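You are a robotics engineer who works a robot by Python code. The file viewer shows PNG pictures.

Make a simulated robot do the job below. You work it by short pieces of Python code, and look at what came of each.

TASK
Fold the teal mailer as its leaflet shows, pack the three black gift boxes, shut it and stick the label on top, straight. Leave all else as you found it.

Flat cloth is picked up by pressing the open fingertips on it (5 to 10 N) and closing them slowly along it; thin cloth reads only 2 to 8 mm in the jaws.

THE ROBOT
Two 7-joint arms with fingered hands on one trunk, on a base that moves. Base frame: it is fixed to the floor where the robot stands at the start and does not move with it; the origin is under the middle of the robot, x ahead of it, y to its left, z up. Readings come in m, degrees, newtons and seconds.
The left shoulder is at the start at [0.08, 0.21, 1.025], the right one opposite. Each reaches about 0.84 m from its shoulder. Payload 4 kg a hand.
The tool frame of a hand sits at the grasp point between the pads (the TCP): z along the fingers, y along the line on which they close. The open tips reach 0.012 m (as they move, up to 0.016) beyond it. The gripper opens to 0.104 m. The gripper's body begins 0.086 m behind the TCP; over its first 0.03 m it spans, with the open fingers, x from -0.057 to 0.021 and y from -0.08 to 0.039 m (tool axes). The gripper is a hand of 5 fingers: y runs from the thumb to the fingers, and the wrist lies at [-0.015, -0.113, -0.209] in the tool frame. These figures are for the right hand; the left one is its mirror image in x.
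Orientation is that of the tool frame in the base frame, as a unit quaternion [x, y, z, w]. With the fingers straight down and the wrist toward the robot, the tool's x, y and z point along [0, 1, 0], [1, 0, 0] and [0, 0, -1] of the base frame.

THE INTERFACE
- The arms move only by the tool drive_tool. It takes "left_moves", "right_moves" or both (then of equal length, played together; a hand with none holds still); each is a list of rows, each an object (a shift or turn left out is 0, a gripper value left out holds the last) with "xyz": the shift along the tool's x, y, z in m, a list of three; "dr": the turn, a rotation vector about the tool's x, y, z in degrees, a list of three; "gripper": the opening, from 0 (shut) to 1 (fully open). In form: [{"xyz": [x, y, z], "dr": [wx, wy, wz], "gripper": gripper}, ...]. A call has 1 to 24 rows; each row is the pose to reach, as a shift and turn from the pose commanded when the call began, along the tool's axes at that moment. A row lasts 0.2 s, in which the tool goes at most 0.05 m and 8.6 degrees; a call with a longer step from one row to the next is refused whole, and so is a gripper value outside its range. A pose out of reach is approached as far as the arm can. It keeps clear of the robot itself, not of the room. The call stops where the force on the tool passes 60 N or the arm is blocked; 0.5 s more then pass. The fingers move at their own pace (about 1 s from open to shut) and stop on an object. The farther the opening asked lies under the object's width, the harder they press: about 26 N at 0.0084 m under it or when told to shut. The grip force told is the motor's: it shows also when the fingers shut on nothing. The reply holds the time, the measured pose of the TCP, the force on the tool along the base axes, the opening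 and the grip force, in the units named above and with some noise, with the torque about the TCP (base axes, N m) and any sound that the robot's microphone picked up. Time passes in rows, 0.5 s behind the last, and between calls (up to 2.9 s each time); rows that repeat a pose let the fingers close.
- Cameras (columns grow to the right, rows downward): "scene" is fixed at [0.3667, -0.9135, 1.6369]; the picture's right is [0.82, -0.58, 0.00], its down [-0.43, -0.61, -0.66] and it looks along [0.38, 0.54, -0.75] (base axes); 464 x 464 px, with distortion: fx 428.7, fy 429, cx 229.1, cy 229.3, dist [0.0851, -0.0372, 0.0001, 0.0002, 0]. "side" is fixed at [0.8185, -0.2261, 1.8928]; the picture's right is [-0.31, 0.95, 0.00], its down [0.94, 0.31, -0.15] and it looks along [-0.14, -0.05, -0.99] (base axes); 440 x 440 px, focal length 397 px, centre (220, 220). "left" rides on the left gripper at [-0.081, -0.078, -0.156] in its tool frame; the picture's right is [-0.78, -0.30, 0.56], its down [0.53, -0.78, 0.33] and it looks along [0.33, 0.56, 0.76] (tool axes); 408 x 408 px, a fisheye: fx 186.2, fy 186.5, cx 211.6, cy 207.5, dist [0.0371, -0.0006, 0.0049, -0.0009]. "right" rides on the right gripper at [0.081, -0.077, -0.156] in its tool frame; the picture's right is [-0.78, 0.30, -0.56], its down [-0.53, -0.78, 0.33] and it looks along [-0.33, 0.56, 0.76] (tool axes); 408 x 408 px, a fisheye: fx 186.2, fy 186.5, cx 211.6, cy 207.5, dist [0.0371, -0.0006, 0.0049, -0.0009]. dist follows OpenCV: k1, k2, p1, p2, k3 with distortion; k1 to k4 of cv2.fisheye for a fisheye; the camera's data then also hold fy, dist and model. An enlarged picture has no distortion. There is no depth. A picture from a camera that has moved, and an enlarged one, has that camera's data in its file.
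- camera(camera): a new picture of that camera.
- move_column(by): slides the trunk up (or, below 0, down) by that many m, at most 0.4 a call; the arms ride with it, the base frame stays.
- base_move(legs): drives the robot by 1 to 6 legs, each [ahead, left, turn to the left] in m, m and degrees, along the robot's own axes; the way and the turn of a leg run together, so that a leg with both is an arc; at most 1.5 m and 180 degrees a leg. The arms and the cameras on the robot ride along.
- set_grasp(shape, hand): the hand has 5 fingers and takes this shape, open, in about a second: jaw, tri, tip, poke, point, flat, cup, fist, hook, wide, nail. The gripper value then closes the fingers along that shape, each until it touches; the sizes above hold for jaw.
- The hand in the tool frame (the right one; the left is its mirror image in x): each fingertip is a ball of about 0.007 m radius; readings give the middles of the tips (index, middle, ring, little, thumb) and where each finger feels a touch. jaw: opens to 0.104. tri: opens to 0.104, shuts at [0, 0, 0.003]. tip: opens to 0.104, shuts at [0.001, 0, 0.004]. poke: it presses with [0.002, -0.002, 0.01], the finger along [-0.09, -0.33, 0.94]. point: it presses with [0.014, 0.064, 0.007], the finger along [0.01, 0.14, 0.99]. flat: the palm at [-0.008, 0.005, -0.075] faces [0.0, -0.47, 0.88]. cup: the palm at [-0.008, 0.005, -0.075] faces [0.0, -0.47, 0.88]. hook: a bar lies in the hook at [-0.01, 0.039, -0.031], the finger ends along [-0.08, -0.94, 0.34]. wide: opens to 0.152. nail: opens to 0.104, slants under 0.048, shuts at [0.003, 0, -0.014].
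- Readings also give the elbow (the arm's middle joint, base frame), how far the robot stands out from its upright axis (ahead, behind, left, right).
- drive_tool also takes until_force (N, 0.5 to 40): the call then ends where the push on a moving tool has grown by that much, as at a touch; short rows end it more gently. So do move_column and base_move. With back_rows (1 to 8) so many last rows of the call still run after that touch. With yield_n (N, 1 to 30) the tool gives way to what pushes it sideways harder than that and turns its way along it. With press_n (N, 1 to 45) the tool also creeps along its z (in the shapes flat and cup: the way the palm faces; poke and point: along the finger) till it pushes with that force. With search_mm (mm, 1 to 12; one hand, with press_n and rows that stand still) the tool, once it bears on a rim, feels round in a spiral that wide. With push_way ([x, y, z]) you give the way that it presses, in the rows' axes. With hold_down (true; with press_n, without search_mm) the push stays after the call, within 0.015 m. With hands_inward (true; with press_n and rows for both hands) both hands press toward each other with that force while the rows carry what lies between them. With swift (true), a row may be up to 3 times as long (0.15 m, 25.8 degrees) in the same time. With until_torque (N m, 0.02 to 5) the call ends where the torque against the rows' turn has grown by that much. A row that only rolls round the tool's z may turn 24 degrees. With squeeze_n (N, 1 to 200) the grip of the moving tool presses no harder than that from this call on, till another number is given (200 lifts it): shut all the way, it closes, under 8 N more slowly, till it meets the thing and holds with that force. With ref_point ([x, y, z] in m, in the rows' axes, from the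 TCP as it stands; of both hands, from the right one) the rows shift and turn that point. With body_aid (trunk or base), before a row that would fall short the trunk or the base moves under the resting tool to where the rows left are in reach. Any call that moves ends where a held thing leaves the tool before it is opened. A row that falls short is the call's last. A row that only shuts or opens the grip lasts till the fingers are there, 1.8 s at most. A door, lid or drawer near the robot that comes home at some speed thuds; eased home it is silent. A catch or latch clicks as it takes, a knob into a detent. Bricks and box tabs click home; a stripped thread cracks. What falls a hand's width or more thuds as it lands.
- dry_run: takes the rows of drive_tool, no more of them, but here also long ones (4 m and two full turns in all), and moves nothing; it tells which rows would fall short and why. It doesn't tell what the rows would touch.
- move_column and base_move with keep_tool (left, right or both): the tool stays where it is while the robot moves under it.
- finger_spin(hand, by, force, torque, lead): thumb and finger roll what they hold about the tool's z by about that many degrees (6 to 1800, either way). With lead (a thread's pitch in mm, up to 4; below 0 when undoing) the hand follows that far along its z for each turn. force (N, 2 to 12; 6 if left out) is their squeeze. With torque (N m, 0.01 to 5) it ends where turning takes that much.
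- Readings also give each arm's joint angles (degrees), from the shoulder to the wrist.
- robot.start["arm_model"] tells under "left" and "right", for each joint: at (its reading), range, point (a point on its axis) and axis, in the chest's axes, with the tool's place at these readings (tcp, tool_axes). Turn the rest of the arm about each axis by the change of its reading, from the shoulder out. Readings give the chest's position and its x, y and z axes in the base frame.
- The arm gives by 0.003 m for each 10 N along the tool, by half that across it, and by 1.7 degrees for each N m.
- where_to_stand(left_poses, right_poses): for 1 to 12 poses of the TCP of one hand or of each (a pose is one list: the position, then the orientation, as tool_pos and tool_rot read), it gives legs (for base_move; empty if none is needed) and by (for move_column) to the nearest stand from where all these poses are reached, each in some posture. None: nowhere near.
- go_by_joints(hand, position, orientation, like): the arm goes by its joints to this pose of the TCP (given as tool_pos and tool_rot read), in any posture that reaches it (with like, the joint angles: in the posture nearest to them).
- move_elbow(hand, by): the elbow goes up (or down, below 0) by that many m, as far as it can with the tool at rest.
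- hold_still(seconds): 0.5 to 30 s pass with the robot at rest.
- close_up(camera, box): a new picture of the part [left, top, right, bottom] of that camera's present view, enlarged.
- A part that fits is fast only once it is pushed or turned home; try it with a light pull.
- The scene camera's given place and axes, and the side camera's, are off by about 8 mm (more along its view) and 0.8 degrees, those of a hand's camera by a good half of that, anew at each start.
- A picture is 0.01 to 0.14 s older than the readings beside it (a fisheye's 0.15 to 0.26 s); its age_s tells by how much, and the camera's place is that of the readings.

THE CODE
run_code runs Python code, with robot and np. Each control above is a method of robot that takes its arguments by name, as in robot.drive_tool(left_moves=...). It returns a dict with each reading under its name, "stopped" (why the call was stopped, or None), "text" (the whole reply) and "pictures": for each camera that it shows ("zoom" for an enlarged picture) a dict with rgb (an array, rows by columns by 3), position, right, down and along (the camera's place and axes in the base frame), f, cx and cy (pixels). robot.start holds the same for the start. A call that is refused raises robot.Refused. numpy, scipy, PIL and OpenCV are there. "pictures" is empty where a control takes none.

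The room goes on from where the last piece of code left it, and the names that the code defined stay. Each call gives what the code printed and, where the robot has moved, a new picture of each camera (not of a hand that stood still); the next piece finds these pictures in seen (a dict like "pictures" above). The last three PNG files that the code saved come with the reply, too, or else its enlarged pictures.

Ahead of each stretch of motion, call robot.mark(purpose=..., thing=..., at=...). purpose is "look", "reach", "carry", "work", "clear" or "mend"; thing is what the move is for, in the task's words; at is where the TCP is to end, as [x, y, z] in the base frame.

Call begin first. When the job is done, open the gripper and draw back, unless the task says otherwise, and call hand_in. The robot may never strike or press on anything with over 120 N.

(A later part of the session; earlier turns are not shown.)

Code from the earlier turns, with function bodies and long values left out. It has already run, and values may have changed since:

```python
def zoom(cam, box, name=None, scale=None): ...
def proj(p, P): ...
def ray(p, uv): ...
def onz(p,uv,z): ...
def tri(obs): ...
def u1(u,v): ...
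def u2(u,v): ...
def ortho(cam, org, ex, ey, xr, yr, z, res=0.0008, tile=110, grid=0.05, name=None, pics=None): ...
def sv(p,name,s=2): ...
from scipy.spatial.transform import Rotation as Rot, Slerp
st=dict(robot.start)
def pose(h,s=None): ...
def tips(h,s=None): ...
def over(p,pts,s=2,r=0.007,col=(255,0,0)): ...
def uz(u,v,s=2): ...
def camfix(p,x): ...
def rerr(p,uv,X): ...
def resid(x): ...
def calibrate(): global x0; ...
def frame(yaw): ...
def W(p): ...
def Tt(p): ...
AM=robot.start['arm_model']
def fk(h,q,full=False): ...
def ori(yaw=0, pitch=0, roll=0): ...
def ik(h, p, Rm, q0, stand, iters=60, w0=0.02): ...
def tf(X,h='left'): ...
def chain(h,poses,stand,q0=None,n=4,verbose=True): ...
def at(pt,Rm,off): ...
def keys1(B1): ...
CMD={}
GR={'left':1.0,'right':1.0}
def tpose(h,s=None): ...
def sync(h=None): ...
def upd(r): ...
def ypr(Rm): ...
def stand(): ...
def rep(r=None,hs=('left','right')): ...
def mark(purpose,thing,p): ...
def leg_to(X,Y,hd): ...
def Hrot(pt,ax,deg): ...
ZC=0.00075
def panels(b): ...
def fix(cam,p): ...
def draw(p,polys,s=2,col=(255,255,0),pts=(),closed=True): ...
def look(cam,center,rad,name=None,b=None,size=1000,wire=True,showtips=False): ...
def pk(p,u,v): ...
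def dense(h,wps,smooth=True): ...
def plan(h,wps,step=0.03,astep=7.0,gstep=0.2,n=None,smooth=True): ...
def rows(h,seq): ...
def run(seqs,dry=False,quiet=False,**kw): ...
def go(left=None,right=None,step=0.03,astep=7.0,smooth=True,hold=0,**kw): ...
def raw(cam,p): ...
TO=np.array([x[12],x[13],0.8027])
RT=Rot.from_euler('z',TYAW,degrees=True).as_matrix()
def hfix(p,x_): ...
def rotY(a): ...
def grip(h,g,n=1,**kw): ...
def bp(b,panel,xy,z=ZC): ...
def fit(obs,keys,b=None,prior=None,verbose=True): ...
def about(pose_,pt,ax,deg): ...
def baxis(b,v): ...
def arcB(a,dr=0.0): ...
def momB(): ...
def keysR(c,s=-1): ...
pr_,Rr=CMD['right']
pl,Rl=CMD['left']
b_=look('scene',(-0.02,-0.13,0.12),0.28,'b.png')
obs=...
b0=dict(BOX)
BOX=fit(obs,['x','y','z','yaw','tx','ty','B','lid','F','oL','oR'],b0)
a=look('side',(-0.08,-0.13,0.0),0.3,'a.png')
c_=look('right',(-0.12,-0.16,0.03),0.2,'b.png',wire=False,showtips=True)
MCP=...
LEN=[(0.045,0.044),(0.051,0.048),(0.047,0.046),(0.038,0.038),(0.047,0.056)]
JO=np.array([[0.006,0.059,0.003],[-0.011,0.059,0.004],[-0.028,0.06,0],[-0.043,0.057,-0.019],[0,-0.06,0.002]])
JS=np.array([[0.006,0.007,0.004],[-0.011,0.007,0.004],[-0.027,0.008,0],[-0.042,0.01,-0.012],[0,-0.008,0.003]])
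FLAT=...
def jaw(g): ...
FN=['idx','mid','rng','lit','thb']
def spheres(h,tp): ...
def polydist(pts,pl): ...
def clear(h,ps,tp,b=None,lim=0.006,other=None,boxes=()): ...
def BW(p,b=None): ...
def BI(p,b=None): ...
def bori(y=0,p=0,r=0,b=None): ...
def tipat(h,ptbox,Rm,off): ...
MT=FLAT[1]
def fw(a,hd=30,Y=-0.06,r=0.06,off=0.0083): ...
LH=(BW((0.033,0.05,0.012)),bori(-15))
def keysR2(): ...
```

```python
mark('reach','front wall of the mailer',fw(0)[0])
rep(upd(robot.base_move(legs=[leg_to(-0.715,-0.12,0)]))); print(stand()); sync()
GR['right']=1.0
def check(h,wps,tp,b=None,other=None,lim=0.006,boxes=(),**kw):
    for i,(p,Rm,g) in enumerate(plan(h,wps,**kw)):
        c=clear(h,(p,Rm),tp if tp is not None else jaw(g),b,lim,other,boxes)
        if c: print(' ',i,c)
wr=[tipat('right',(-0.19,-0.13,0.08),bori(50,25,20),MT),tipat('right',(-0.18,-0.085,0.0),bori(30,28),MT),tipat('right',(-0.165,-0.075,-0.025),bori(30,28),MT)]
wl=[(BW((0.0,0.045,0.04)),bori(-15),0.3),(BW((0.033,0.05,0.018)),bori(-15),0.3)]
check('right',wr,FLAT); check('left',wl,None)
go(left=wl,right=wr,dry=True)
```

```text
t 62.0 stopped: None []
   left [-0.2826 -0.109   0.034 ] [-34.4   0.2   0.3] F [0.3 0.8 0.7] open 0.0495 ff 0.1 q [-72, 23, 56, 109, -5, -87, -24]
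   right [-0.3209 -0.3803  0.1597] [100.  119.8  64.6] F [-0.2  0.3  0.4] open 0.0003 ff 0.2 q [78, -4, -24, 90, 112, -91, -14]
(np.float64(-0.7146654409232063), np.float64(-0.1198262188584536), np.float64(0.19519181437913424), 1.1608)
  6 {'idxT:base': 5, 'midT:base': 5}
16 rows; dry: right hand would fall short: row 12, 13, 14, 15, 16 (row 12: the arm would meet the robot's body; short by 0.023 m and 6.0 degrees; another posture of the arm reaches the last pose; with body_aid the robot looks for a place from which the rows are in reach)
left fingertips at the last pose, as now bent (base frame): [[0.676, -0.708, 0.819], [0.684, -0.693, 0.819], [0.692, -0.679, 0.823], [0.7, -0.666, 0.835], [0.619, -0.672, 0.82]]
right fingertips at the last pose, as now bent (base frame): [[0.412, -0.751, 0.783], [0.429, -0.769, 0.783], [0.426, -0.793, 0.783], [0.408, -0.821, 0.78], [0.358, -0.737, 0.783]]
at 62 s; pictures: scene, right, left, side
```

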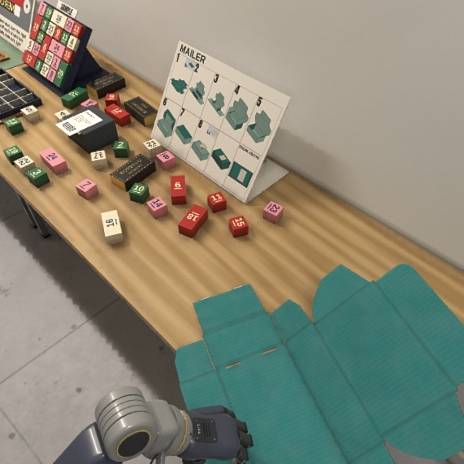

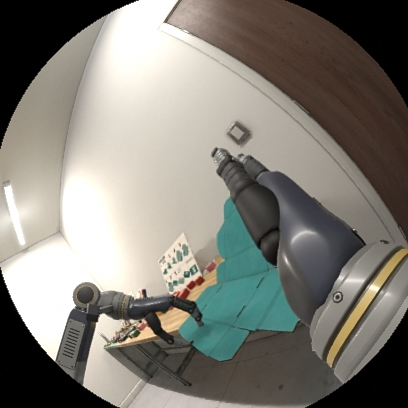

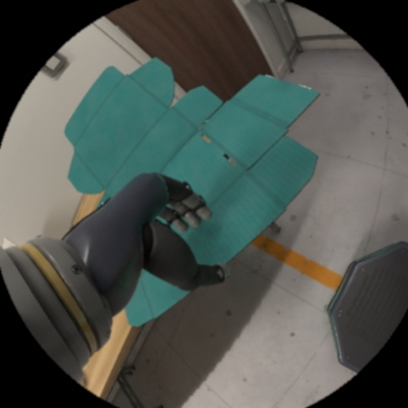

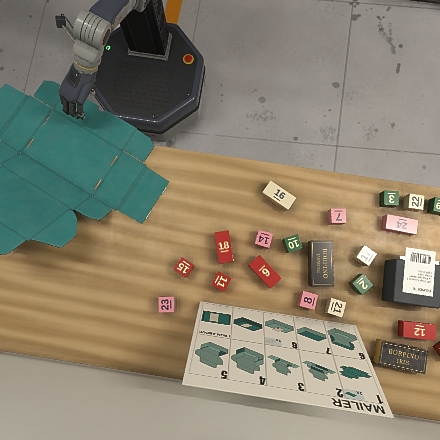

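```python
def dry(h,poses):
    r=robot.dry_run(**{h+'_moves':rows(h,[(np.array(p[0]),p[1],GR[h]) for p in poses])}); return r['text'].split('\n')[0]
def fw(a,hd=30,Y=-0.06,r=0.06,off=0.0083,p0=28):
    t=np.radians(a); pt=np.interp(a,[0,90,150,175],[p0,12,-8,-15])
    return tipat('right',(-0.0765-r*np.cos(t)-off*np.sin(t),Y,ZC+r*np.sin(t)-off*np.cos(t)),bori(hd,pt),MT)
for hd,Y,p0 in [(40,-0.06,28),(45,-0.06,28),(50,-0.05,28),(55,-0.04,30),(40,-0.07,18),(45,-0.06,18)]:
    wr=[tipat('right',(-0.19,-0.13,0.08),bori(hd+15,20,20),MT),tipat('right',(-0.175,Y-0.02,0.0),bori(hd,p0),MT),tipat('right',(-0.16,Y-0.015,-0.028),bori(hd,p0),MT)]
    ar=[fw(a_,hd,Y,p0=p0) for a_ in (-15,0,30,60,90,120,150)]
    print(hd,Y,p0,dry('right',wr+ar)); print('   ',clear('right',ar[1],FLAT,dict(BOX,F=0)),clear('right',ar[4],FLAT,dict(BOX,F=90)),clear('right',ar[6],FLAT,dict(BOX,F=150)))
```

```text
40 -0.06 28 right hand would fall short: row 6 (row 6: the arm would meet the robot's body; short by 0.029 m and 4.0 degrees; another posture of the arm reaches the last pose; with body_aid the robot looks for a place from which the rows are in reach)
    {'idx2:F': 6, 'mid2:F': -9, 'midT:F': 0, 'rng1:F': 3, 'rng2:F': -9, 'rngT:F': 5, 'lit2:F': -2, 'litT:F': 2, 'lit2:eFR': -4, 'litT:eFR': 3} {'mid2:F': 3, 'midT:F': 0, 'rng2:F': 0, 'rngT:F': -3, 'lit2:F': 2, 'litT:F': -1, 'lit2:eFR': 3, 'litT:eFR': 1} {'mid2:F': 6, 'midT:F': 0, 'rngT:F': 1}
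45 -0.06 28 right hand would fall short: row 7 (row 7: the arm would meet the robot's body; short by 0.025 m and 4.0 degrees; another posture of the arm reaches the last pose; with body_aid the robot looks for a place from which the rows are in reach)
    {'idx2:F': 6, 'mid2:F': -9, 'midT:F': 0, 'rng1:F': 0, 'rng2:F': -9, 'rngT:F': 5, 'lit2:F': -2, 'litT:F': 2, 'rng1:eFR': 3, 'rng2:eFR': 4, 'lit1:eFR': 0, 'lit2:eFR': -6, 'litT:eFR': 3} {'mid2:F': 3, 'midT:F': 0, 'rng2:F': -3, 'rngT:F': -5, 'lit2:F': -3, 'litT:F': -5, 'lit2:eFR': -2, 'litT:eFR': -2} {'mid2:F': 6, 'midT:F': 0, 'rng2:F': 6, 'rngT:F': 0}
50 -0.05 28 every row is in reach
    {'idx2:F': 6, 'mid1:F': 5, 'mid2:F': -9, 'midT:F': 0, 'rng1:F': -3, 'rng2:F': -9, 'rngT:F': 5, 'lit1:F': 1, 'lit2:F': -5, 'litT:F': 2, 'rng1:eFR': 6, 'lit1:eFR': -8, 'lit2:eFR': -8} {'mid2:F': 3, 'midT:F': 0, 'rng2:F': -5, 'rngT:F': -7, 'lit2:F': -8, 'litT:F': -6, 'lit2:eFR': 1} {'mid2:F': 5, 'midT:F': 0, 'rng2:F': 5, 'rngT:F': -1}
55 -0.04 30 every row is in reach
    {'mid1:F': 1, 'mid2:F': -8, 'midT:F': 0, 'rng1:F': -6, 'rng2:F': -9, 'rngT:F': 5, 'lit1:F': -7, 'lit2:F': -6, 'litT:F': 3, 'rng1:eFR': 6, 'lit1:eFR': -10, 'lit2:eFR': -6, 'palm:eFR': 5} {'mid2:F': 2, 'midT:F': 0, 'rng2:F': -8, 'rngT:F': -7, 'lit2:F': -9, 'litT:F': -2, 'lit2:eFR': 5} {'mid2:F': 5, 'midT:F': 0, 'rng2:F': 3, 'rngT:F': -2}
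40 -0.07 18 every row is in reach
    {'idx2:F': 4, 'idxT:F': 5, 'mid2:F': -9, 'midT:F': 0, 'rng2:F': -7, 'rngT:F': 3, 'lit2:F': -1, 'litT:F': -1, 'rng2:eFR': 4, 'lit2:eFR': -8, 'litT:eFR': -4} {'mid2:F': 3, 'midT:F': 0, 'rng2:F': 0, 'rngT:F': -3, 'lit2:F': 5, 'litT:F': 1, 'lit2:eFR': 2, 'litT:eFR': -1} {'mid2:F': 6, 'midT:F': 0, 'rngT:F': 1}
45 -0.06 18 every row is in reach
    {'idx2:F': 4, 'idxT:F': 6, 'mid2:F': -9, 'midT:F': 0, 'rng1:F': 6, 'rng2:F': -7, 'rngT:F': 3, 'lit2:F': -8, 'litT:F': -4, 'lit1:eFR': 5, 'lit2:eFR': -8, 'litT:eFR': -2} {'mid2:F': 3, 'midT:F': 0, 'rng2:F': -3, 'rngT:F': -5, 'lit2:F': -3, 'litT:F': -5, 'lit2:eFR': -2, 'litT:eFR': -2} {'mid2:F': 6, 'midT:F': 0, 'rng2:F': 6, 'rngT:F': 0}
at 62 s; pictures: scene, side
```

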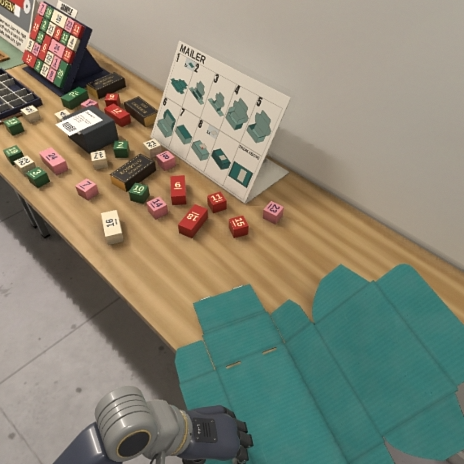

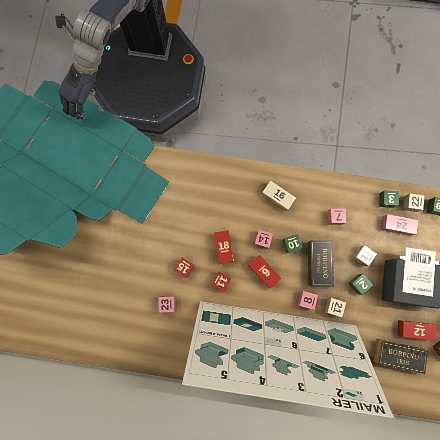

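```python
def touch(h,ps,tp,b,names,n,back=0.04,gap=0.0):
    nm,c,r=spheres(h,tp); c0=ps[0]+c@ps[1].T; Pn=panels(b); n=np.array(n)/np.linalg.norm(n); t=-back
    for _ in range(60):
        ds=[polydist(c0+n*t,Pn[k_][1])-r-0.00075-gap for k_ in names]; d=min(x_.min() for x_ in ds)
        if d<1e-4 or t>back: break
        t+=d
    j=int(np.argmin([x_.min() for x_ in ds])); i=ds[j].argmin()
    return (ps[0]+n*t,ps[1]),(nm[i],names[j],round(t*1000))
def pnorm(b,name): return panels(b)[name][0][:3,2]
def fwc(a,verbose=False):
    b=dict(BOX,F=a); ps,info=touch('right',fw(a,42,-0.055,r=0.06,p0=20),FLAT,b,['F','eFR'],pnorm(b,'F'))
    if verbose: print(a,info,clear('right',ps,FLAT,b,other=('left',LH,jaw(0.3))))
    return ps
for a_ in (0,10,30,50,70,90,110,130,145): fwc(a_,True)
R_=fwc(0)[1]
wr=[tipat('right',(-0.19,-0.13,0.08),bori(57,20,20),MT),tipat('right',(-0.178,-0.08,0.0),R_,MT),tipat('right',(-0.162,-0.07,-0.032),R_,MT),(fwc(0)[0]-[0,0,0.006],R_)]
check('right',wr,FLAT)
print(dry('right',wr+[fwc(a_) for a_ in (20,40,60,80,100,120,145)]))
```

```text
0 ('rng2', 'F', -19) {'mid1:F': 6, 'mid2:F': 3, 'rng1:F': 0, 'rng2:F': 0, 'lit2:F': 5, 'lit1:eFR': 4, 'lit2:eFR': 4}
10 ('rng2', 'F', -14) {'mid2:F': 3, 'rng1:F': 3, 'rng2:F': 0, 'lit2:F': 3, 'lit2:eFR': 3}
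30 ('rng2', 'F', -7) {'mid2:F': 3, 'rng2:F': 0, 'lit2:F': 1, 'litT:F': 2, 'lit2:eFR': 1, 'litT:eFR': 6}
50 ('litT', 'F', -5) {'mid2:F': 5, 'midT:F': 5, 'rng2:F': 2, 'rngT:F': 3, 'lit2:F': 0, 'litT:F': 0, 'lit2:eFR': 2, 'litT:eFR': 4}
70 ('litT', 'F', -4) {'mid2:F': 6, 'midT:F': 5, 'rng2:F': 2, 'rngT:F': 1, 'lit2:F': 2, 'litT:F': 0, 'lit2:eFR': 4, 'litT:eFR': 5}
90 ('rngT', 'F', -4) {'midT:F': 4, 'rng2:F': 3, 'rngT:F': 0, 'lit2:F': 4, 'litT:F': 2, 'litT:eFR': 6}
110 ('rngT', 'F', -4) {'midT:F': 4, 'rng2:F': 4, 'rngT:F': 0, 'litT:F': 5}
130 ('rngT', 'F', -2) {'midT:F': 2, 'rng2:F': 5, 'rngT:F': 0}
145 ('midT', 'F', 0) {'mid2:F': 5, 'midT:F': 0, 'rng2:F': 5, 'rngT:F': 0}
  16 {'rng1:F': 4, 'rng2:F': 6}
every row is in reach
at 62 s; pictures: scene, side
```

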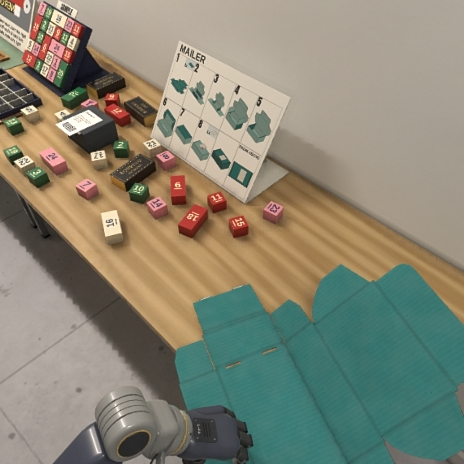

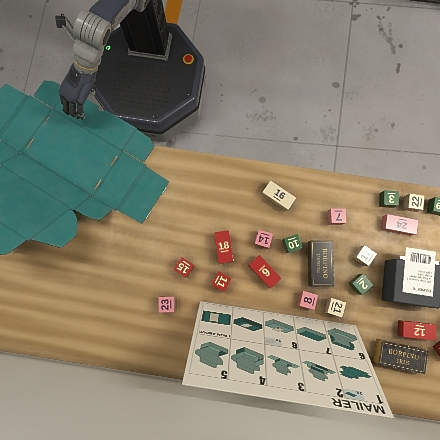

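```python
mark('reach','front wall of the mailer',wr[-1][0])
go(left=wl,right=wr[:2],step=0.03)
sync('left')
def hold(h,N=20,n=4,dz=0.004):
    r=run({h:[(CMD[h][0]-[0,0,dz],CMD[h][1],GR[h])]*n},press_n=N,hold_down=True); return r
mark('work','hold the mailer base down',LH[0])
hold('left',24,n=4)
a=look('side',BW((-0.08,0,0.03)),0.22,'a.png',showtips=True); c_=look('left',BW((-0.16,-0.08,0.0)),0.16,'b.png',showtips=True)
```

```text
!! off left [-0.0207  0.0095  0.0215] 0.3
!! off right [-0.0253 -0.0318  0.0587] 15.5
t 66.5 stopped: None ["right hand out of reach, approached as far as the arm can: row 13 (row 13: the arm would meet the robot's body; short by 0.007 m and 2.0 degrees)", "left joints allow a turn about the tool's z of: [70.0, -130.0]", "right joints allow a turn about the tool's z of: [0.0, 0.0]"]
   left [-0.1109 -0.0794  0.0395] [-37.2  -0.1  -0.2] F [1.5 0.3 0.2] open 0.0329 ff 0.0 q [-38, 50, 48, 71, -10, -80, -45]
   right [-0.451  -0.1818  0.0072] [28.7 19.5 12.4] F [0.  0.2 0. ] open 0.0003 ff 0.0 q [73, -66, -16, 132, 41, -84, -98]
t 67.7 stopped: None ['left_touch: [[-0.0106, 0.0233, 0.0116], -, -, -, [-0.0037, -0.0274, 0.0118]]', "left joints allow a turn about the tool's z of: [70.0, -120.0]"]
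   left [-0.1096 -0.0813  0.0122] [-37.2  -0.1  -0.2] F [ 0.7 -0.2  1.7] open 0.033 ff 0.1 q [-38, 47, 49, 69, -8, -76, -46]
at 68 s; pictures: scene, right, left, side, a.png, b.png
```

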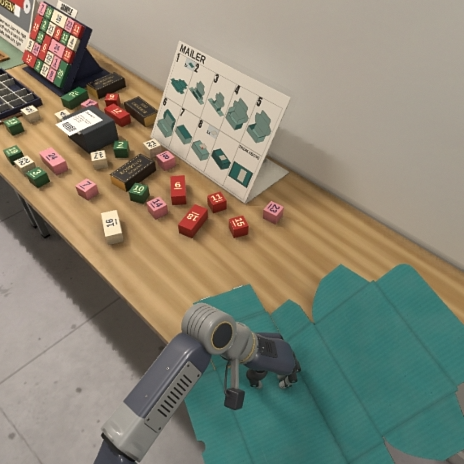

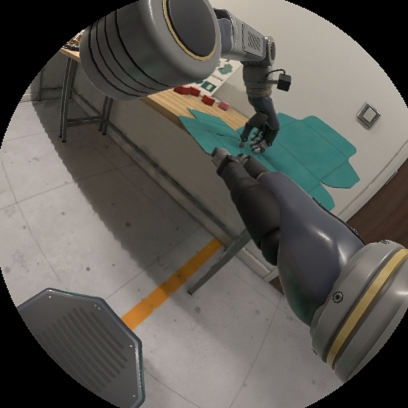

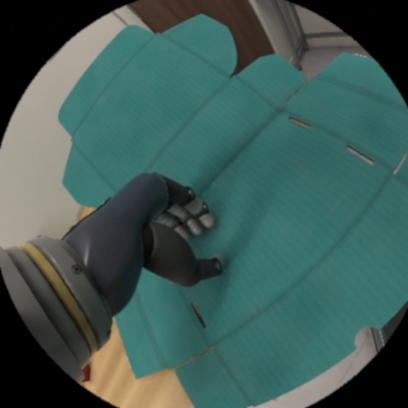

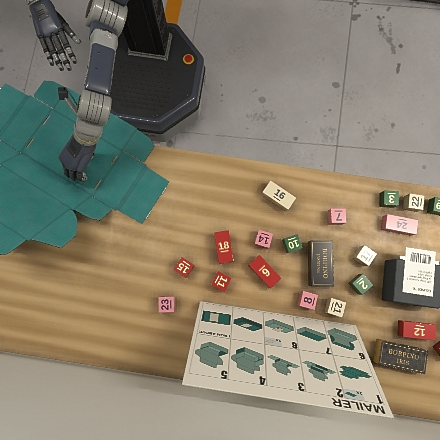

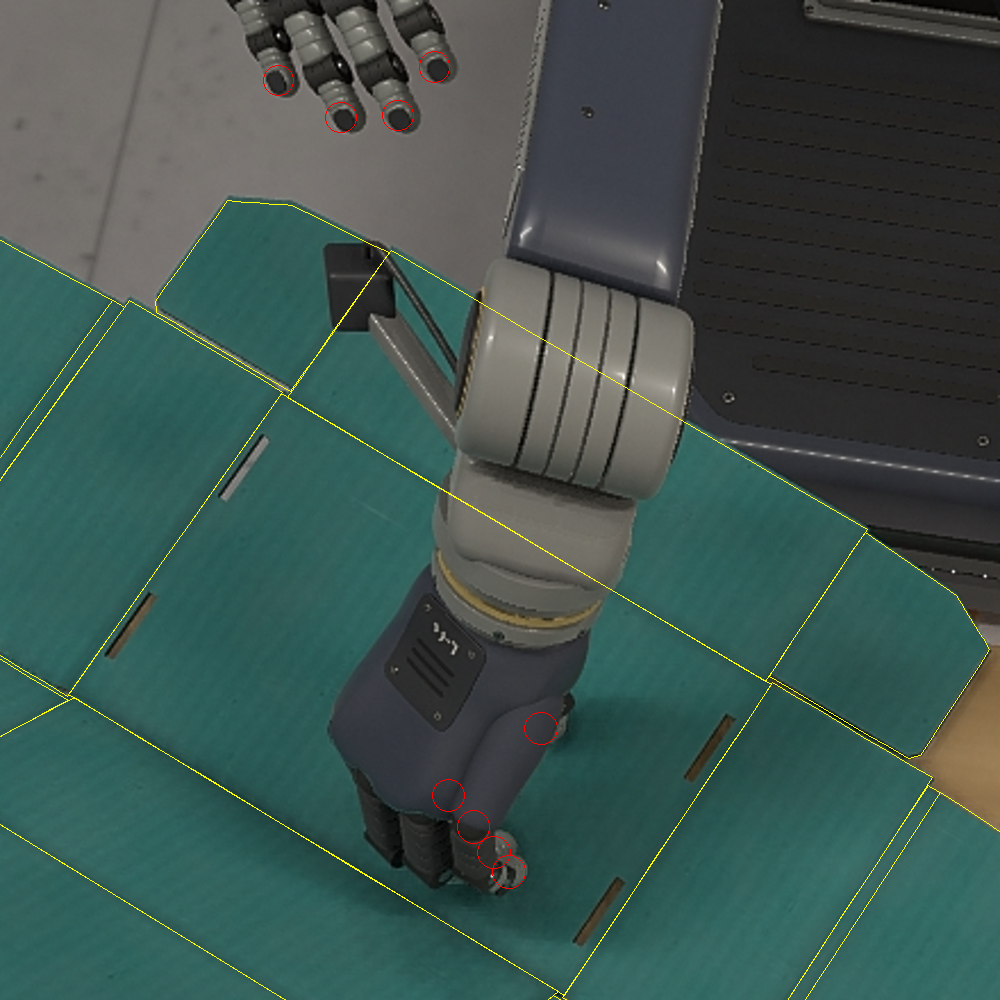

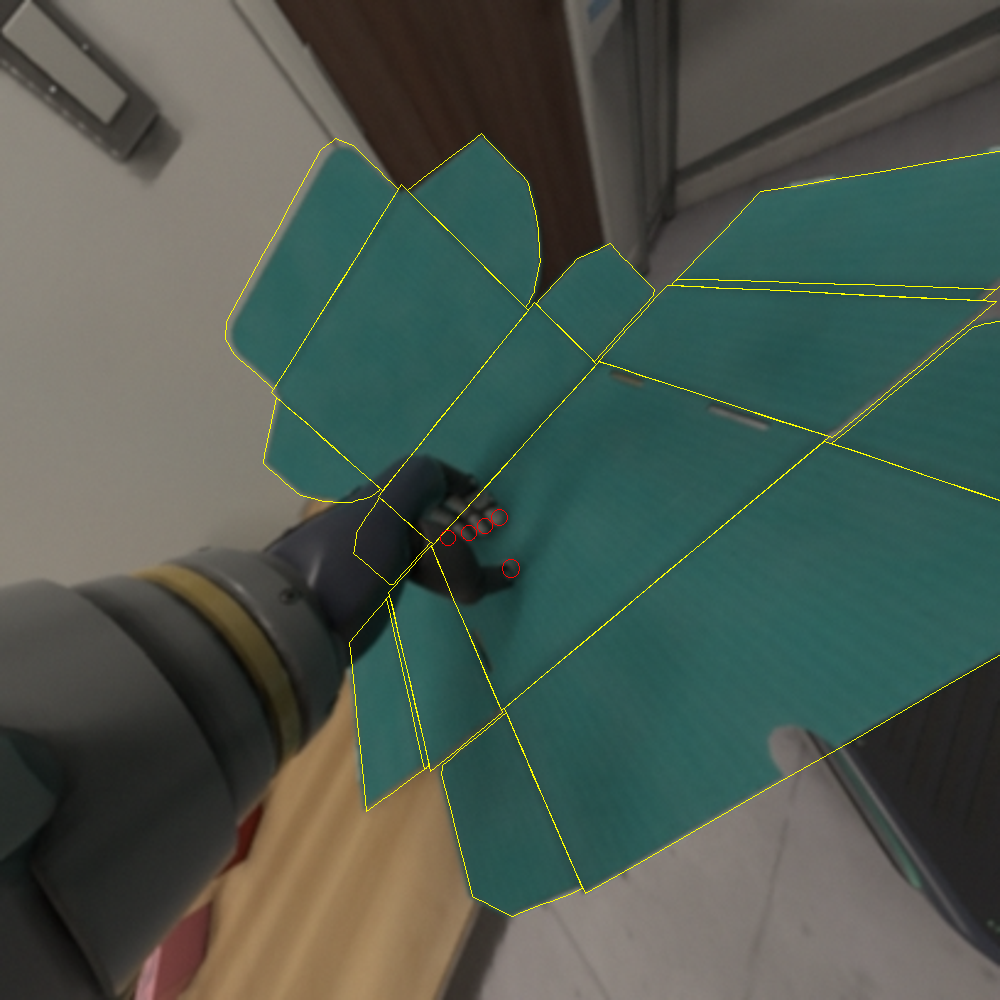

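```python
def run(seqs,dry=False,quiet=False,**kw):
    N=max(len(v) for v in seqs.values())
    for h in seqs: seqs[h]=seqs[h]+[seqs[h][-1]]*(N-len(seqs[h]))
    if dry:
        k_=int(np.ceil(N/24)); r=robot.dry_run(**{h+'_moves':rows(h,(v[::-1][::k_])[::-1]) for h,v in seqs.items()}); print(N,'rows; dry:',[l for l in r['text'].split('\n') if 'fingertips' not in l]); return 'every row is in reach' in r['text']
    nch=int(np.ceil(N/24)); per=int(np.ceil(N/nch))
    for i in range(0,N,per):
        r=upd(robot.drive_tool(**{h+'_moves':rows(h,v[i:i+per]) for h,v in seqs.items()},**kw))
        short='out of reach' in r['text']
        for h,v in seqs.items():
            p,Rm,g=v[i:i+per][-1]; GR[h]=g; pm,Rmm=tpose(h)
            e=np.linalg.norm(pm-p); ea=np.degrees(Rot.from_matrix(Rmm.T@Rm).magnitude())
            if r['stopped'] or short or 'press_n' in kw or 'yield_n' in kw: sync(h)
            else:
                CMD[h]=(p,Rm)
                if e>0.004 or ea>2: print('!! off',h,np.round(pm-p,4),round(ea,1))
                if i+per>=N and (e>0.002 or ea>0.8) and np.linalg.norm(st[h+'_force'])<2: sync(h)
        if not quiet or r['stopped'] or short: rep(r,hs=list(seqs))
        if r['stopped'] or short: r['failed']=True; break
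    return r
def family(h,ps,q0=None,sd=None,stepn=0.12,n=60):
    sd=sd or stand(); q0=np.array(q0 if q0 is not None else st[h+'_joint angles'],float); res=[]
    rg=np.array(AM[h]['range'])
    for sg in (-1,1):
        q=q0.copy(); prev=None; part=[]
        for k_ in range(n):
            q,err,el,mg=ik(h,ps[0],ps[1],q,sd,iters=10,w0=0)
            if err>0.003: break
            part.append((q.copy(),el,mg))
            P_,R_,pts,axs=fk(h,q,True); J=np.vstack([np.cross(axs,P_-pts).T,0.3*axs.T]); v=np.linalg.svd(J)[2][-1]
            v=v*np.sign(v@prev) if prev is not None else v*sg*np.sign(v[np.abs(v).argmax()]); prev=v
            q=q+np.degrees(v*stepn)
            if k_>0 and ((q<rg[:,0]-1)|(q>rg[:,1]+1)).any(): break
        res=part[::-1] if sg<0 else res+part[1:]
    return res
sync()
print(Tt(st['right_elbow']))
for q,el,mg in family('right',CMD['right'])[::3]: print(np.round(q),np.round(el,3),round(mg))
print(dry('right',wr[1:]+[fwc(a_) for a_ in (10,20,30,40,50,60,70,80,90,100,110,120,130,145)]))
```

```text
[-0.7231 -0.0592  0.2551]
[-107.  -65.   17.  132.  -48.  -52.  106.] [-0.56  -0.597  0.248] 0
[-93. -61.  16. 132. -45. -42.  95.] [-0.625 -0.599  0.231] 5
[-81. -58.  15. 132. -40. -35.  82.] [-0.682 -0.589  0.217] 8
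[-70. -56.  13. 132. -32. -29.  67.] [-0.728 -0.57   0.207] 10
[-61. -54.  11. 132. -22. -26.  52.] [-0.763 -0.549  0.199] 12
[-53. -53.   9. 132. -11. -24.  37.] [-0.79  -0.526  0.194] 13
[-45. -52.   7. 132.  -0. -23.  22.] [-0.813 -0.503  0.19 ] 14
[-37. -51.   5. 132.  11. -24.   7.] [-0.833 -0.477  0.187] 15
[-29. -51.   3. 132.  22. -26.  -8.] [-0.851 -0.446  0.185] 15
[-19. -51.   0. 132.  32. -29. -23.] [-0.867 -0.409  0.184] 15
[ -8. -51.  -3. 132.  40. -34. -37.] [-0.879 -0.363  0.185] 15
[  6. -52.  -7. 132.  45. -41. -49.] [-0.883 -0.307  0.189] 14
[ 20. -54. -10. 132.  48. -50. -61.] [-0.875 -0.246  0.196] 12
[ 35. -56. -13. 132.  48. -59. -71.] [-0.852 -0.184  0.207] 10
[ 50. -59. -16. 132.  47. -69. -81.] [-0.814 -0.128  0.222] 7
[ 64. -63. -17. 132.  44. -78. -90.] [-0.762 -0.082  0.24 ] 3
right hand would fall short: row 1, 2, 3, 4, 5, 6, 7, 8, 9, 10, 11, 12, 13, 14, 15, 16, 17 (row 1: the arm would meet the robot's body; short by 0.072 m and 16.0 degrees; another posture of the arm reaches the last pose; with body_aid the robot looks for a place from which the rows are in reach)
at 68 s; pictures: scene, side
```

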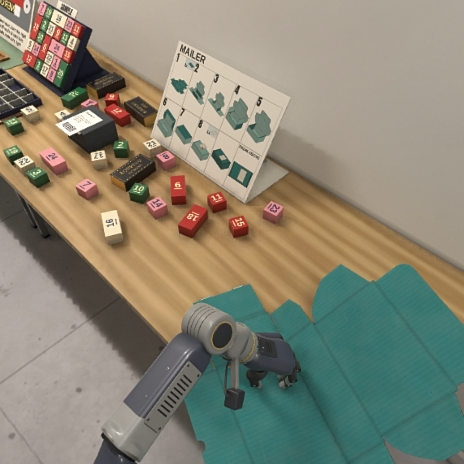

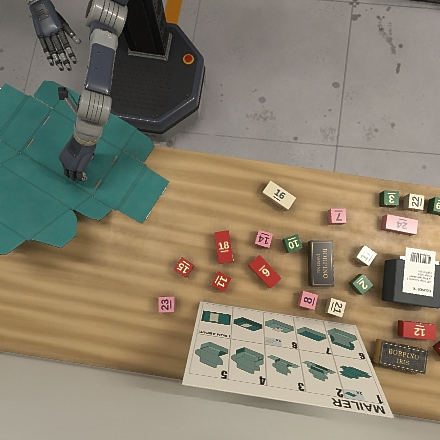

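```python
mark('mend','hold the mailer base down',LH[0])
sync()
go(left=[(CMD['left'][0]+[0.003,0,0.012],None),(BW((0.033,0.05,0.024)),bori(-15))],step=0.012)
mark('mend','front wall of the mailer',CMD['right'][0])
rep(upd(robot.base_move(legs=[leg_to(-0.735,0.055,-12)],keep_tool='both'))); print(stand(),Tt(st['right_elbow'])); sync()
wr2=wr[1:]; arc=[fwc(a_) for a_ in (10,20,30,40,50,60,70,80,90,100,110,120,130,145)]
go(right=wr2+arc,step=0.02,dry=True)
```

```text
t 68.7 stopped: None ["left joints allow a turn about the tool's z of: [60.0, -120.0]"]
   left [-0.0925 -0.0869  0.0242] [-37.7  -0.2   0.3] F [-0.5  0.7  0. ] open 0.0327 ff 0.2 q [-36, 51, 47, 64, -10, -75, -45]
t 69.6 stopped: None ['cut short: leg 1']
   left [-0.0929 -0.0872  0.0239] [-37.6   0.2   0. ] F [ 0.5 -0.2  0.3] open 0.0327 ff 0.2 q [-36, 51, 47, 64, -10, -74, -45]
   right [-0.4518 -0.1827  0.0078] [28.5 19.5 12.5] F [-0.2  0.7  0.1] open 0.0003 ff 0.0 q [74, -66, -17, 132, 41, -84, -97]
(np.float64(-0.7176159582763338), np.float64(-0.11230661465684212), np.float64(-0.2048081856208661), 1.1598) [-0.7189 -0.0574  0.2541]
17 rows; dry: ["right hand would fall short: row 1, 2, 3, 4, 5, 6, 7, 8, 9, 10, 11, 12, 13, 14, 15, 16, 17 (row 1: the arm would meet the robot's body; short by 0.017 m and 4.0 degrees; another posture of the arm reaches the last pose; with body_aid the robot looks for a place from which the rows are in reach)"]
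at 70 s; pictures: scene, left, side
```

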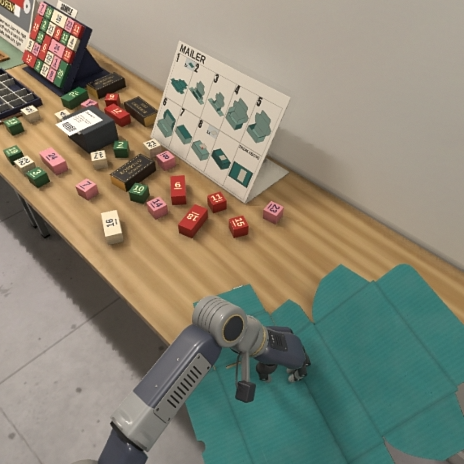

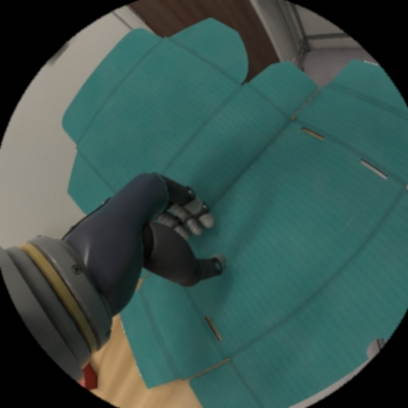

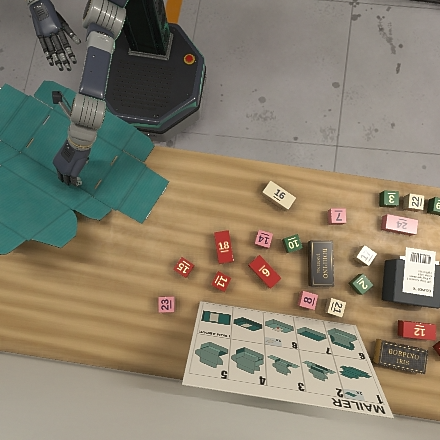

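```python
def fkT(h,q,sd=None):
    sd=sd or stand(); Rs=Rot.from_euler('z',sd[2],degrees=True).as_matrix(); P_,R_,pts,axs=fk(h,q,True); o=np.array([sd[0],sd[1],sd[3]-TO[2]])
    return o+Rs@P_,Rs@R_,o+pts@Rs.T
q0=np.array(st['right_joint angles']); print(fkT('right',q0)[2])
sd=stand()
for seed in ([95,50,-110,120,90,-40,-30],[40,0,-40,120,30,-40,-30],[-45,-40,7,120,0,-23,22]):
    q,err,el,mg=ik('right',wr[1][0],wr[1][1],seed,sd); print('sol',np.round(q),round(err,4),np.round(el,2),round(mg))
    fam=family('right',wr[1],q0=q)
    for q,el,mg in fam[::5]:
        path=[fkT('right',q0+(q-q0)*t) for t in np.linspace(0,1,12)]
        print('   ',np.round(q),np.round(el,2),round(mg),'tcp range',np.round(np.min([p[0] for p in path],0),2),np.round(np.max([p[0] for p in path],0),2))
p,Rm=CMD['right']
for d in ([0.1,0,0.02],[0.06,-0.1,0],[0,-0.1,-0.05],[0,0,-0.06],[0.12,-0.12,0.0]):
    print(d,dry('right',[(p+np.array(d)*t,Rm) for t in (0.25,0.5,0.75,1)]))
```

```text
[[-0.6404 -0.3203  0.4278]
 [-0.6402 -0.3205  0.3578]
 [-0.663  -0.2417  0.3208]
 [-0.7241 -0.0519  0.2516]
 [-0.6817 -0.1387  0.2345]
 [-0.5883 -0.3041  0.1601]
 [-0.5408 -0.269   0.1226]]
sol [  42.   51. -147.  119.  -36.  -84.  107.] 0.0779 [-0.47 -0.49  0.18] 0
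sol [ 22. -53. -28. 118.  21. -19. -52.] 0.0 [-0.88 -0.23  0.19] 13
    [  51.  -66.  -25.  118.   49.  -37. -101.] [-0.82 -0.11  0.25] 0 tcp range [-0.46 -0.18 -0.05] [-0.42 -0.15  0.01]
    [ 34. -59. -28. 118.  39. -25. -78.] [-0.87 -0.18  0.22] 7 tcp range [-0.46 -0.18 -0.05] [-0.43 -0.15  0.01]
    [ 22. -53. -28. 118.  21. -19. -52.] [-0.88 -0.23  0.19] 13 tcp range [-0.46 -0.18 -0.06] [-0.43 -0.15  0.01]
    [ 13. -50. -27. 118.   1. -17. -26.] [-0.88 -0.28  0.18] 16 tcp range [-0.48 -0.2  -0.07] [-0.43 -0.15  0.01]
    [  3. -46. -25. 118. -19. -19.   0.] [-0.87 -0.32  0.16] 20 tcp range [-0.5  -0.22 -0.09] [-0.43 -0.15  0.01]
    [-11. -42. -22. 118. -36. -23.  26.] [-0.85 -0.37  0.15] 24 tcp range [-0.52 -0.24 -0.1 ] [-0.43 -0.15  0.01]
    [-31. -38. -14. 118. -47. -33.  47.] [-0.81 -0.43  0.13] 28 tcp range [-0.56 -0.27 -0.11] [-0.43 -0.15  0.01]
    [-56. -36.  -3. 118. -51. -44.  63.] [-0.75 -0.48  0.13] 29 tcp range [-0.59 -0.3  -0.11] [-0.43 -0.15  0.01]
    [-83. -36.   9. 118. -50. -56.  76.] [-0.67 -0.51  0.13] 24 tcp range [-0.63 -0.33 -0.12] [-0.43 -0.15  0.01]
sol [-15. -41. -20. 118. -39. -25.  31.] 0.0 [-0.84 -0.38  0.14] 25
    [  50.  -66.  -26.  118.   49.  -36. -100.] [-0.83 -0.11  0.25] 0 tcp range [-0.46 -0.18 -0.05] [-0.42 -0.15  0.01]
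    [ 33. -58. -28. 118.  38. -24. -77.] [-0.87 -0.18  0.21] 8 tcp range [-0.46 -0.18 -0.05] [-0.43 -0.15  0.01]
    [ 22. -53. -28. 118.  20. -19. -51.] [-0.88 -0.24  0.19] 13 tcp range [-0.46 -0.18 -0.06] [-0.43 -0.15  0.01]
    [ 12. -49. -27. 118.   1. -17. -25.] [-0.88 -0.28  0.18] 17 tcp range [-0.48 -0.2  -0.08] [-0.43 -0.15  0.01]
    [  2. -46. -25. 118. -19. -19.   1.] [-0.87 -0.32  0.16] 20 tcp range [-0.5  -0.22 -0.09] [-0.43 -0.15  0.01]
    [-11. -42. -21. 118. -37. -24.  27.] [-0.85 -0.37  0.15] 24 tcp range [-0.53 -0.24 -0.1 ] [-0.43 -0.15  0.01]
    [-32. -38. -14. 118. -47. -33.  48.] [-0.81 -0.43  0.13] 28 tcp range [-0.56 -0.27 -0.11] [-0.43 -0.15  0.01]
    [-57. -36.  -2. 118. -51. -45.  64.] [-0.74 -0.48  0.13] 29 tcp range [-0.59 -0.3  -0.12] [-0.43 -0.15  0.01]
    [-84. -37.  10. 118. -50. -57.  77.] [-0.67 -0.51  0.13] 23 tcp range [-0.63 -0.33 -0.12] [-0.43 -0.15  0.01]
[0.1, 0, 0.02] every row is in reach
[0.06, -0.1, 0] every row is in reach
[0, -0.1, -0.05] every row is in reach
[0, 0, -0.06] every row is in reach
[0.12, -0.12, 0.0] every row is in reach
at 70 s; pictures: scene, side
```

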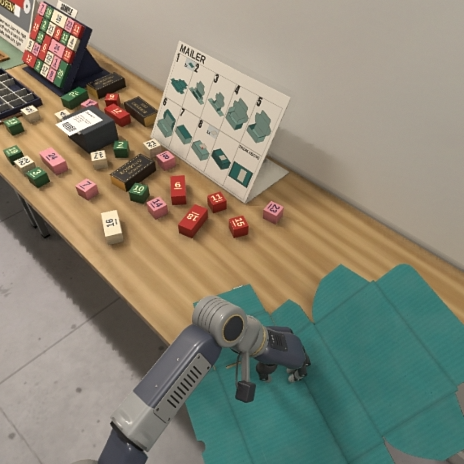

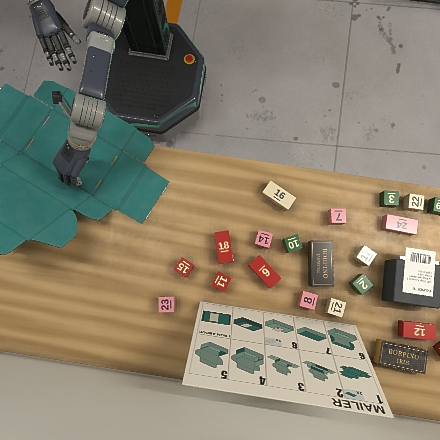

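```python
sync('left')
mark('work','hold the mailer base down',LH[0])
run({'left':[(CMD['left'][0]-[0,0,d],CMD['left'][1],GR['left']) for d in (0.005,0.009,0.009,0.009,0.009)]},press_n=24,hold_down=True)
def gbj(h,ps,like=None):
    kw=dict(hand=h,position=[float(v) for v in W(ps[0])],orientation=[float(v) for v in Rot.from_matrix(RT@ps[1]).as_quat()])
    if like is not None: kw['like']=[float(v) for v in like]
    try:
        r=upd(robot.go_by_joints(**kw)); rep(r,hs=[h]); sync(h); return True
    except robot.Refused as e: print('refused',e); return False
mark('mend','front wall of the mailer',wr[1][0])
if gbj('right',(wr[1][0]-[0.01,0,0],wr[1][1]),[-5,-44,-23,118,-28,-21,13]):
    print(Tt(st['right_elbow'])); go(right=wr[2:]+arc,step=0.02,dry=True)
```

```text
t 71.1 stopped: None ['left_touch: [[-0.0099, 0.0189, 0.0108], [0.0067, 0.0181, 0.0105], -, -, [-0.0041, -0.0251, 0.0114]]', "left joints allow a turn about the tool's z of: [60.0, -110.0]"]
   left [-0.0934 -0.0861  0.0113] [-37.4  -0.1   0.3] F [-5.3  3.5 24.2] open 0.0309 ff 2.6 q [-35, 50, 47, 62, -9, -72, -45]
t 79.4 stopped: None ['left_touch: [[-0.0103, 0.0229, 0.0125], -, -, -, [-0.0043, -0.0267, 0.0118]]']
   right [-0.4355 -0.151  -0.0512] [19.5 19.9  0.2] F [-0.6  0.7 -0.4] open 0.0003 ff 0.0 q [-1, -47, -26, 118, -31, -19, 14]
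[-0.8695 -0.3385  0.1657]
13 rows; dry: ['every row is in reach']
at 79 s; pictures: scene, right, left, side
```

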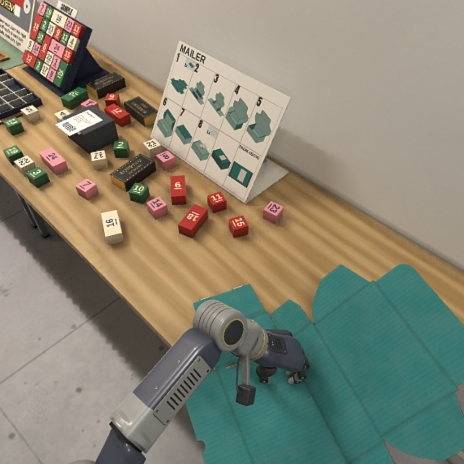

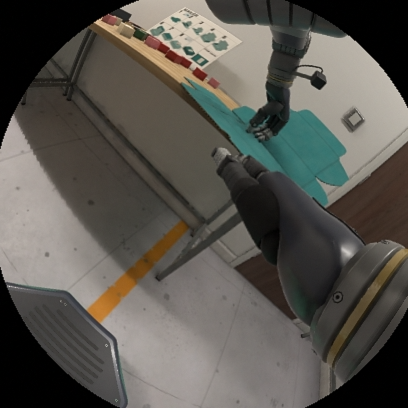

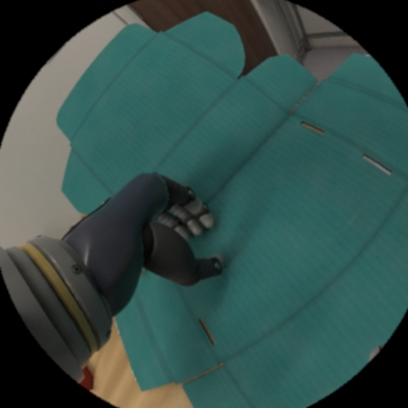

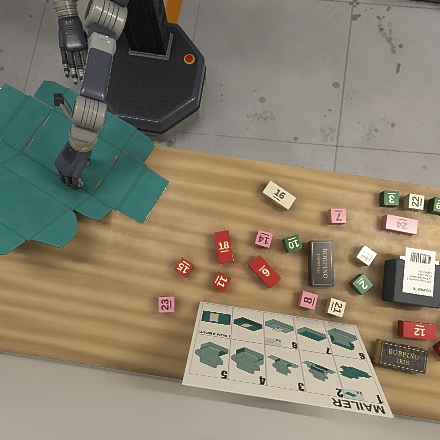

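```python
def S(poses,h): return [(np.array(p[0]),p[1],GR[h]) for p in poses]
seq=plan('right',wr[2:],step=0.018)+S([fwc(a_) for a_ in (0,6,14,23,32,42,52,62,62,62,62)],'right')
if run({'right':seq},dry=True):
    mark('work','front wall of the mailer',fwc(140)[0])
    run({'right':seq})
def mom(h,pt,ax):
    F=np.array(st[h+'_force'])@RT; M=np.array(st[h+'_ft_torque'])@RT; p,_=tpose(h); print(h,'F',np.round(F,1),'moment %.3f'%((np.cross(p-pt,F)+M)@ax))
mom('right',bp(BOX,'base',(-.0765,0)),baxis(BOX,(0,1,0)))
BOX['F']=62
a=look('side',BW((-0.03,0,0.03)),0.24,'a.png'); c_=look('right',BW((-0.1,-0.03,0.04)),0.14,'b.png',showtips=True)
```

```text
16 rows; dry: ['every row is in reach']
t 83.1 stopped: None ['left_touch: [[-0.0087, 0.0243, 0.0112], -, -, -, [-0.0048, -0.0258, 0.0119]]', 'right_touch: [-, -, [-0.0357, 0.106, -0.024], -, -]', "right joints allow a turn about the tool's z of: [40.0, -110.0]"]
   right [-0.3621 -0.1495  0.0059] [20.  14.3 -0.1] F [-2.4  0.6 -3.3] open 0.0003 ff 0.1 q [-3, -22, -28, 124, -17, -53, 7]
right F [-2.4  0.6 -3.3] moment -0.232
at 83 s; pictures: scene, right, side, a.png, b.png
```

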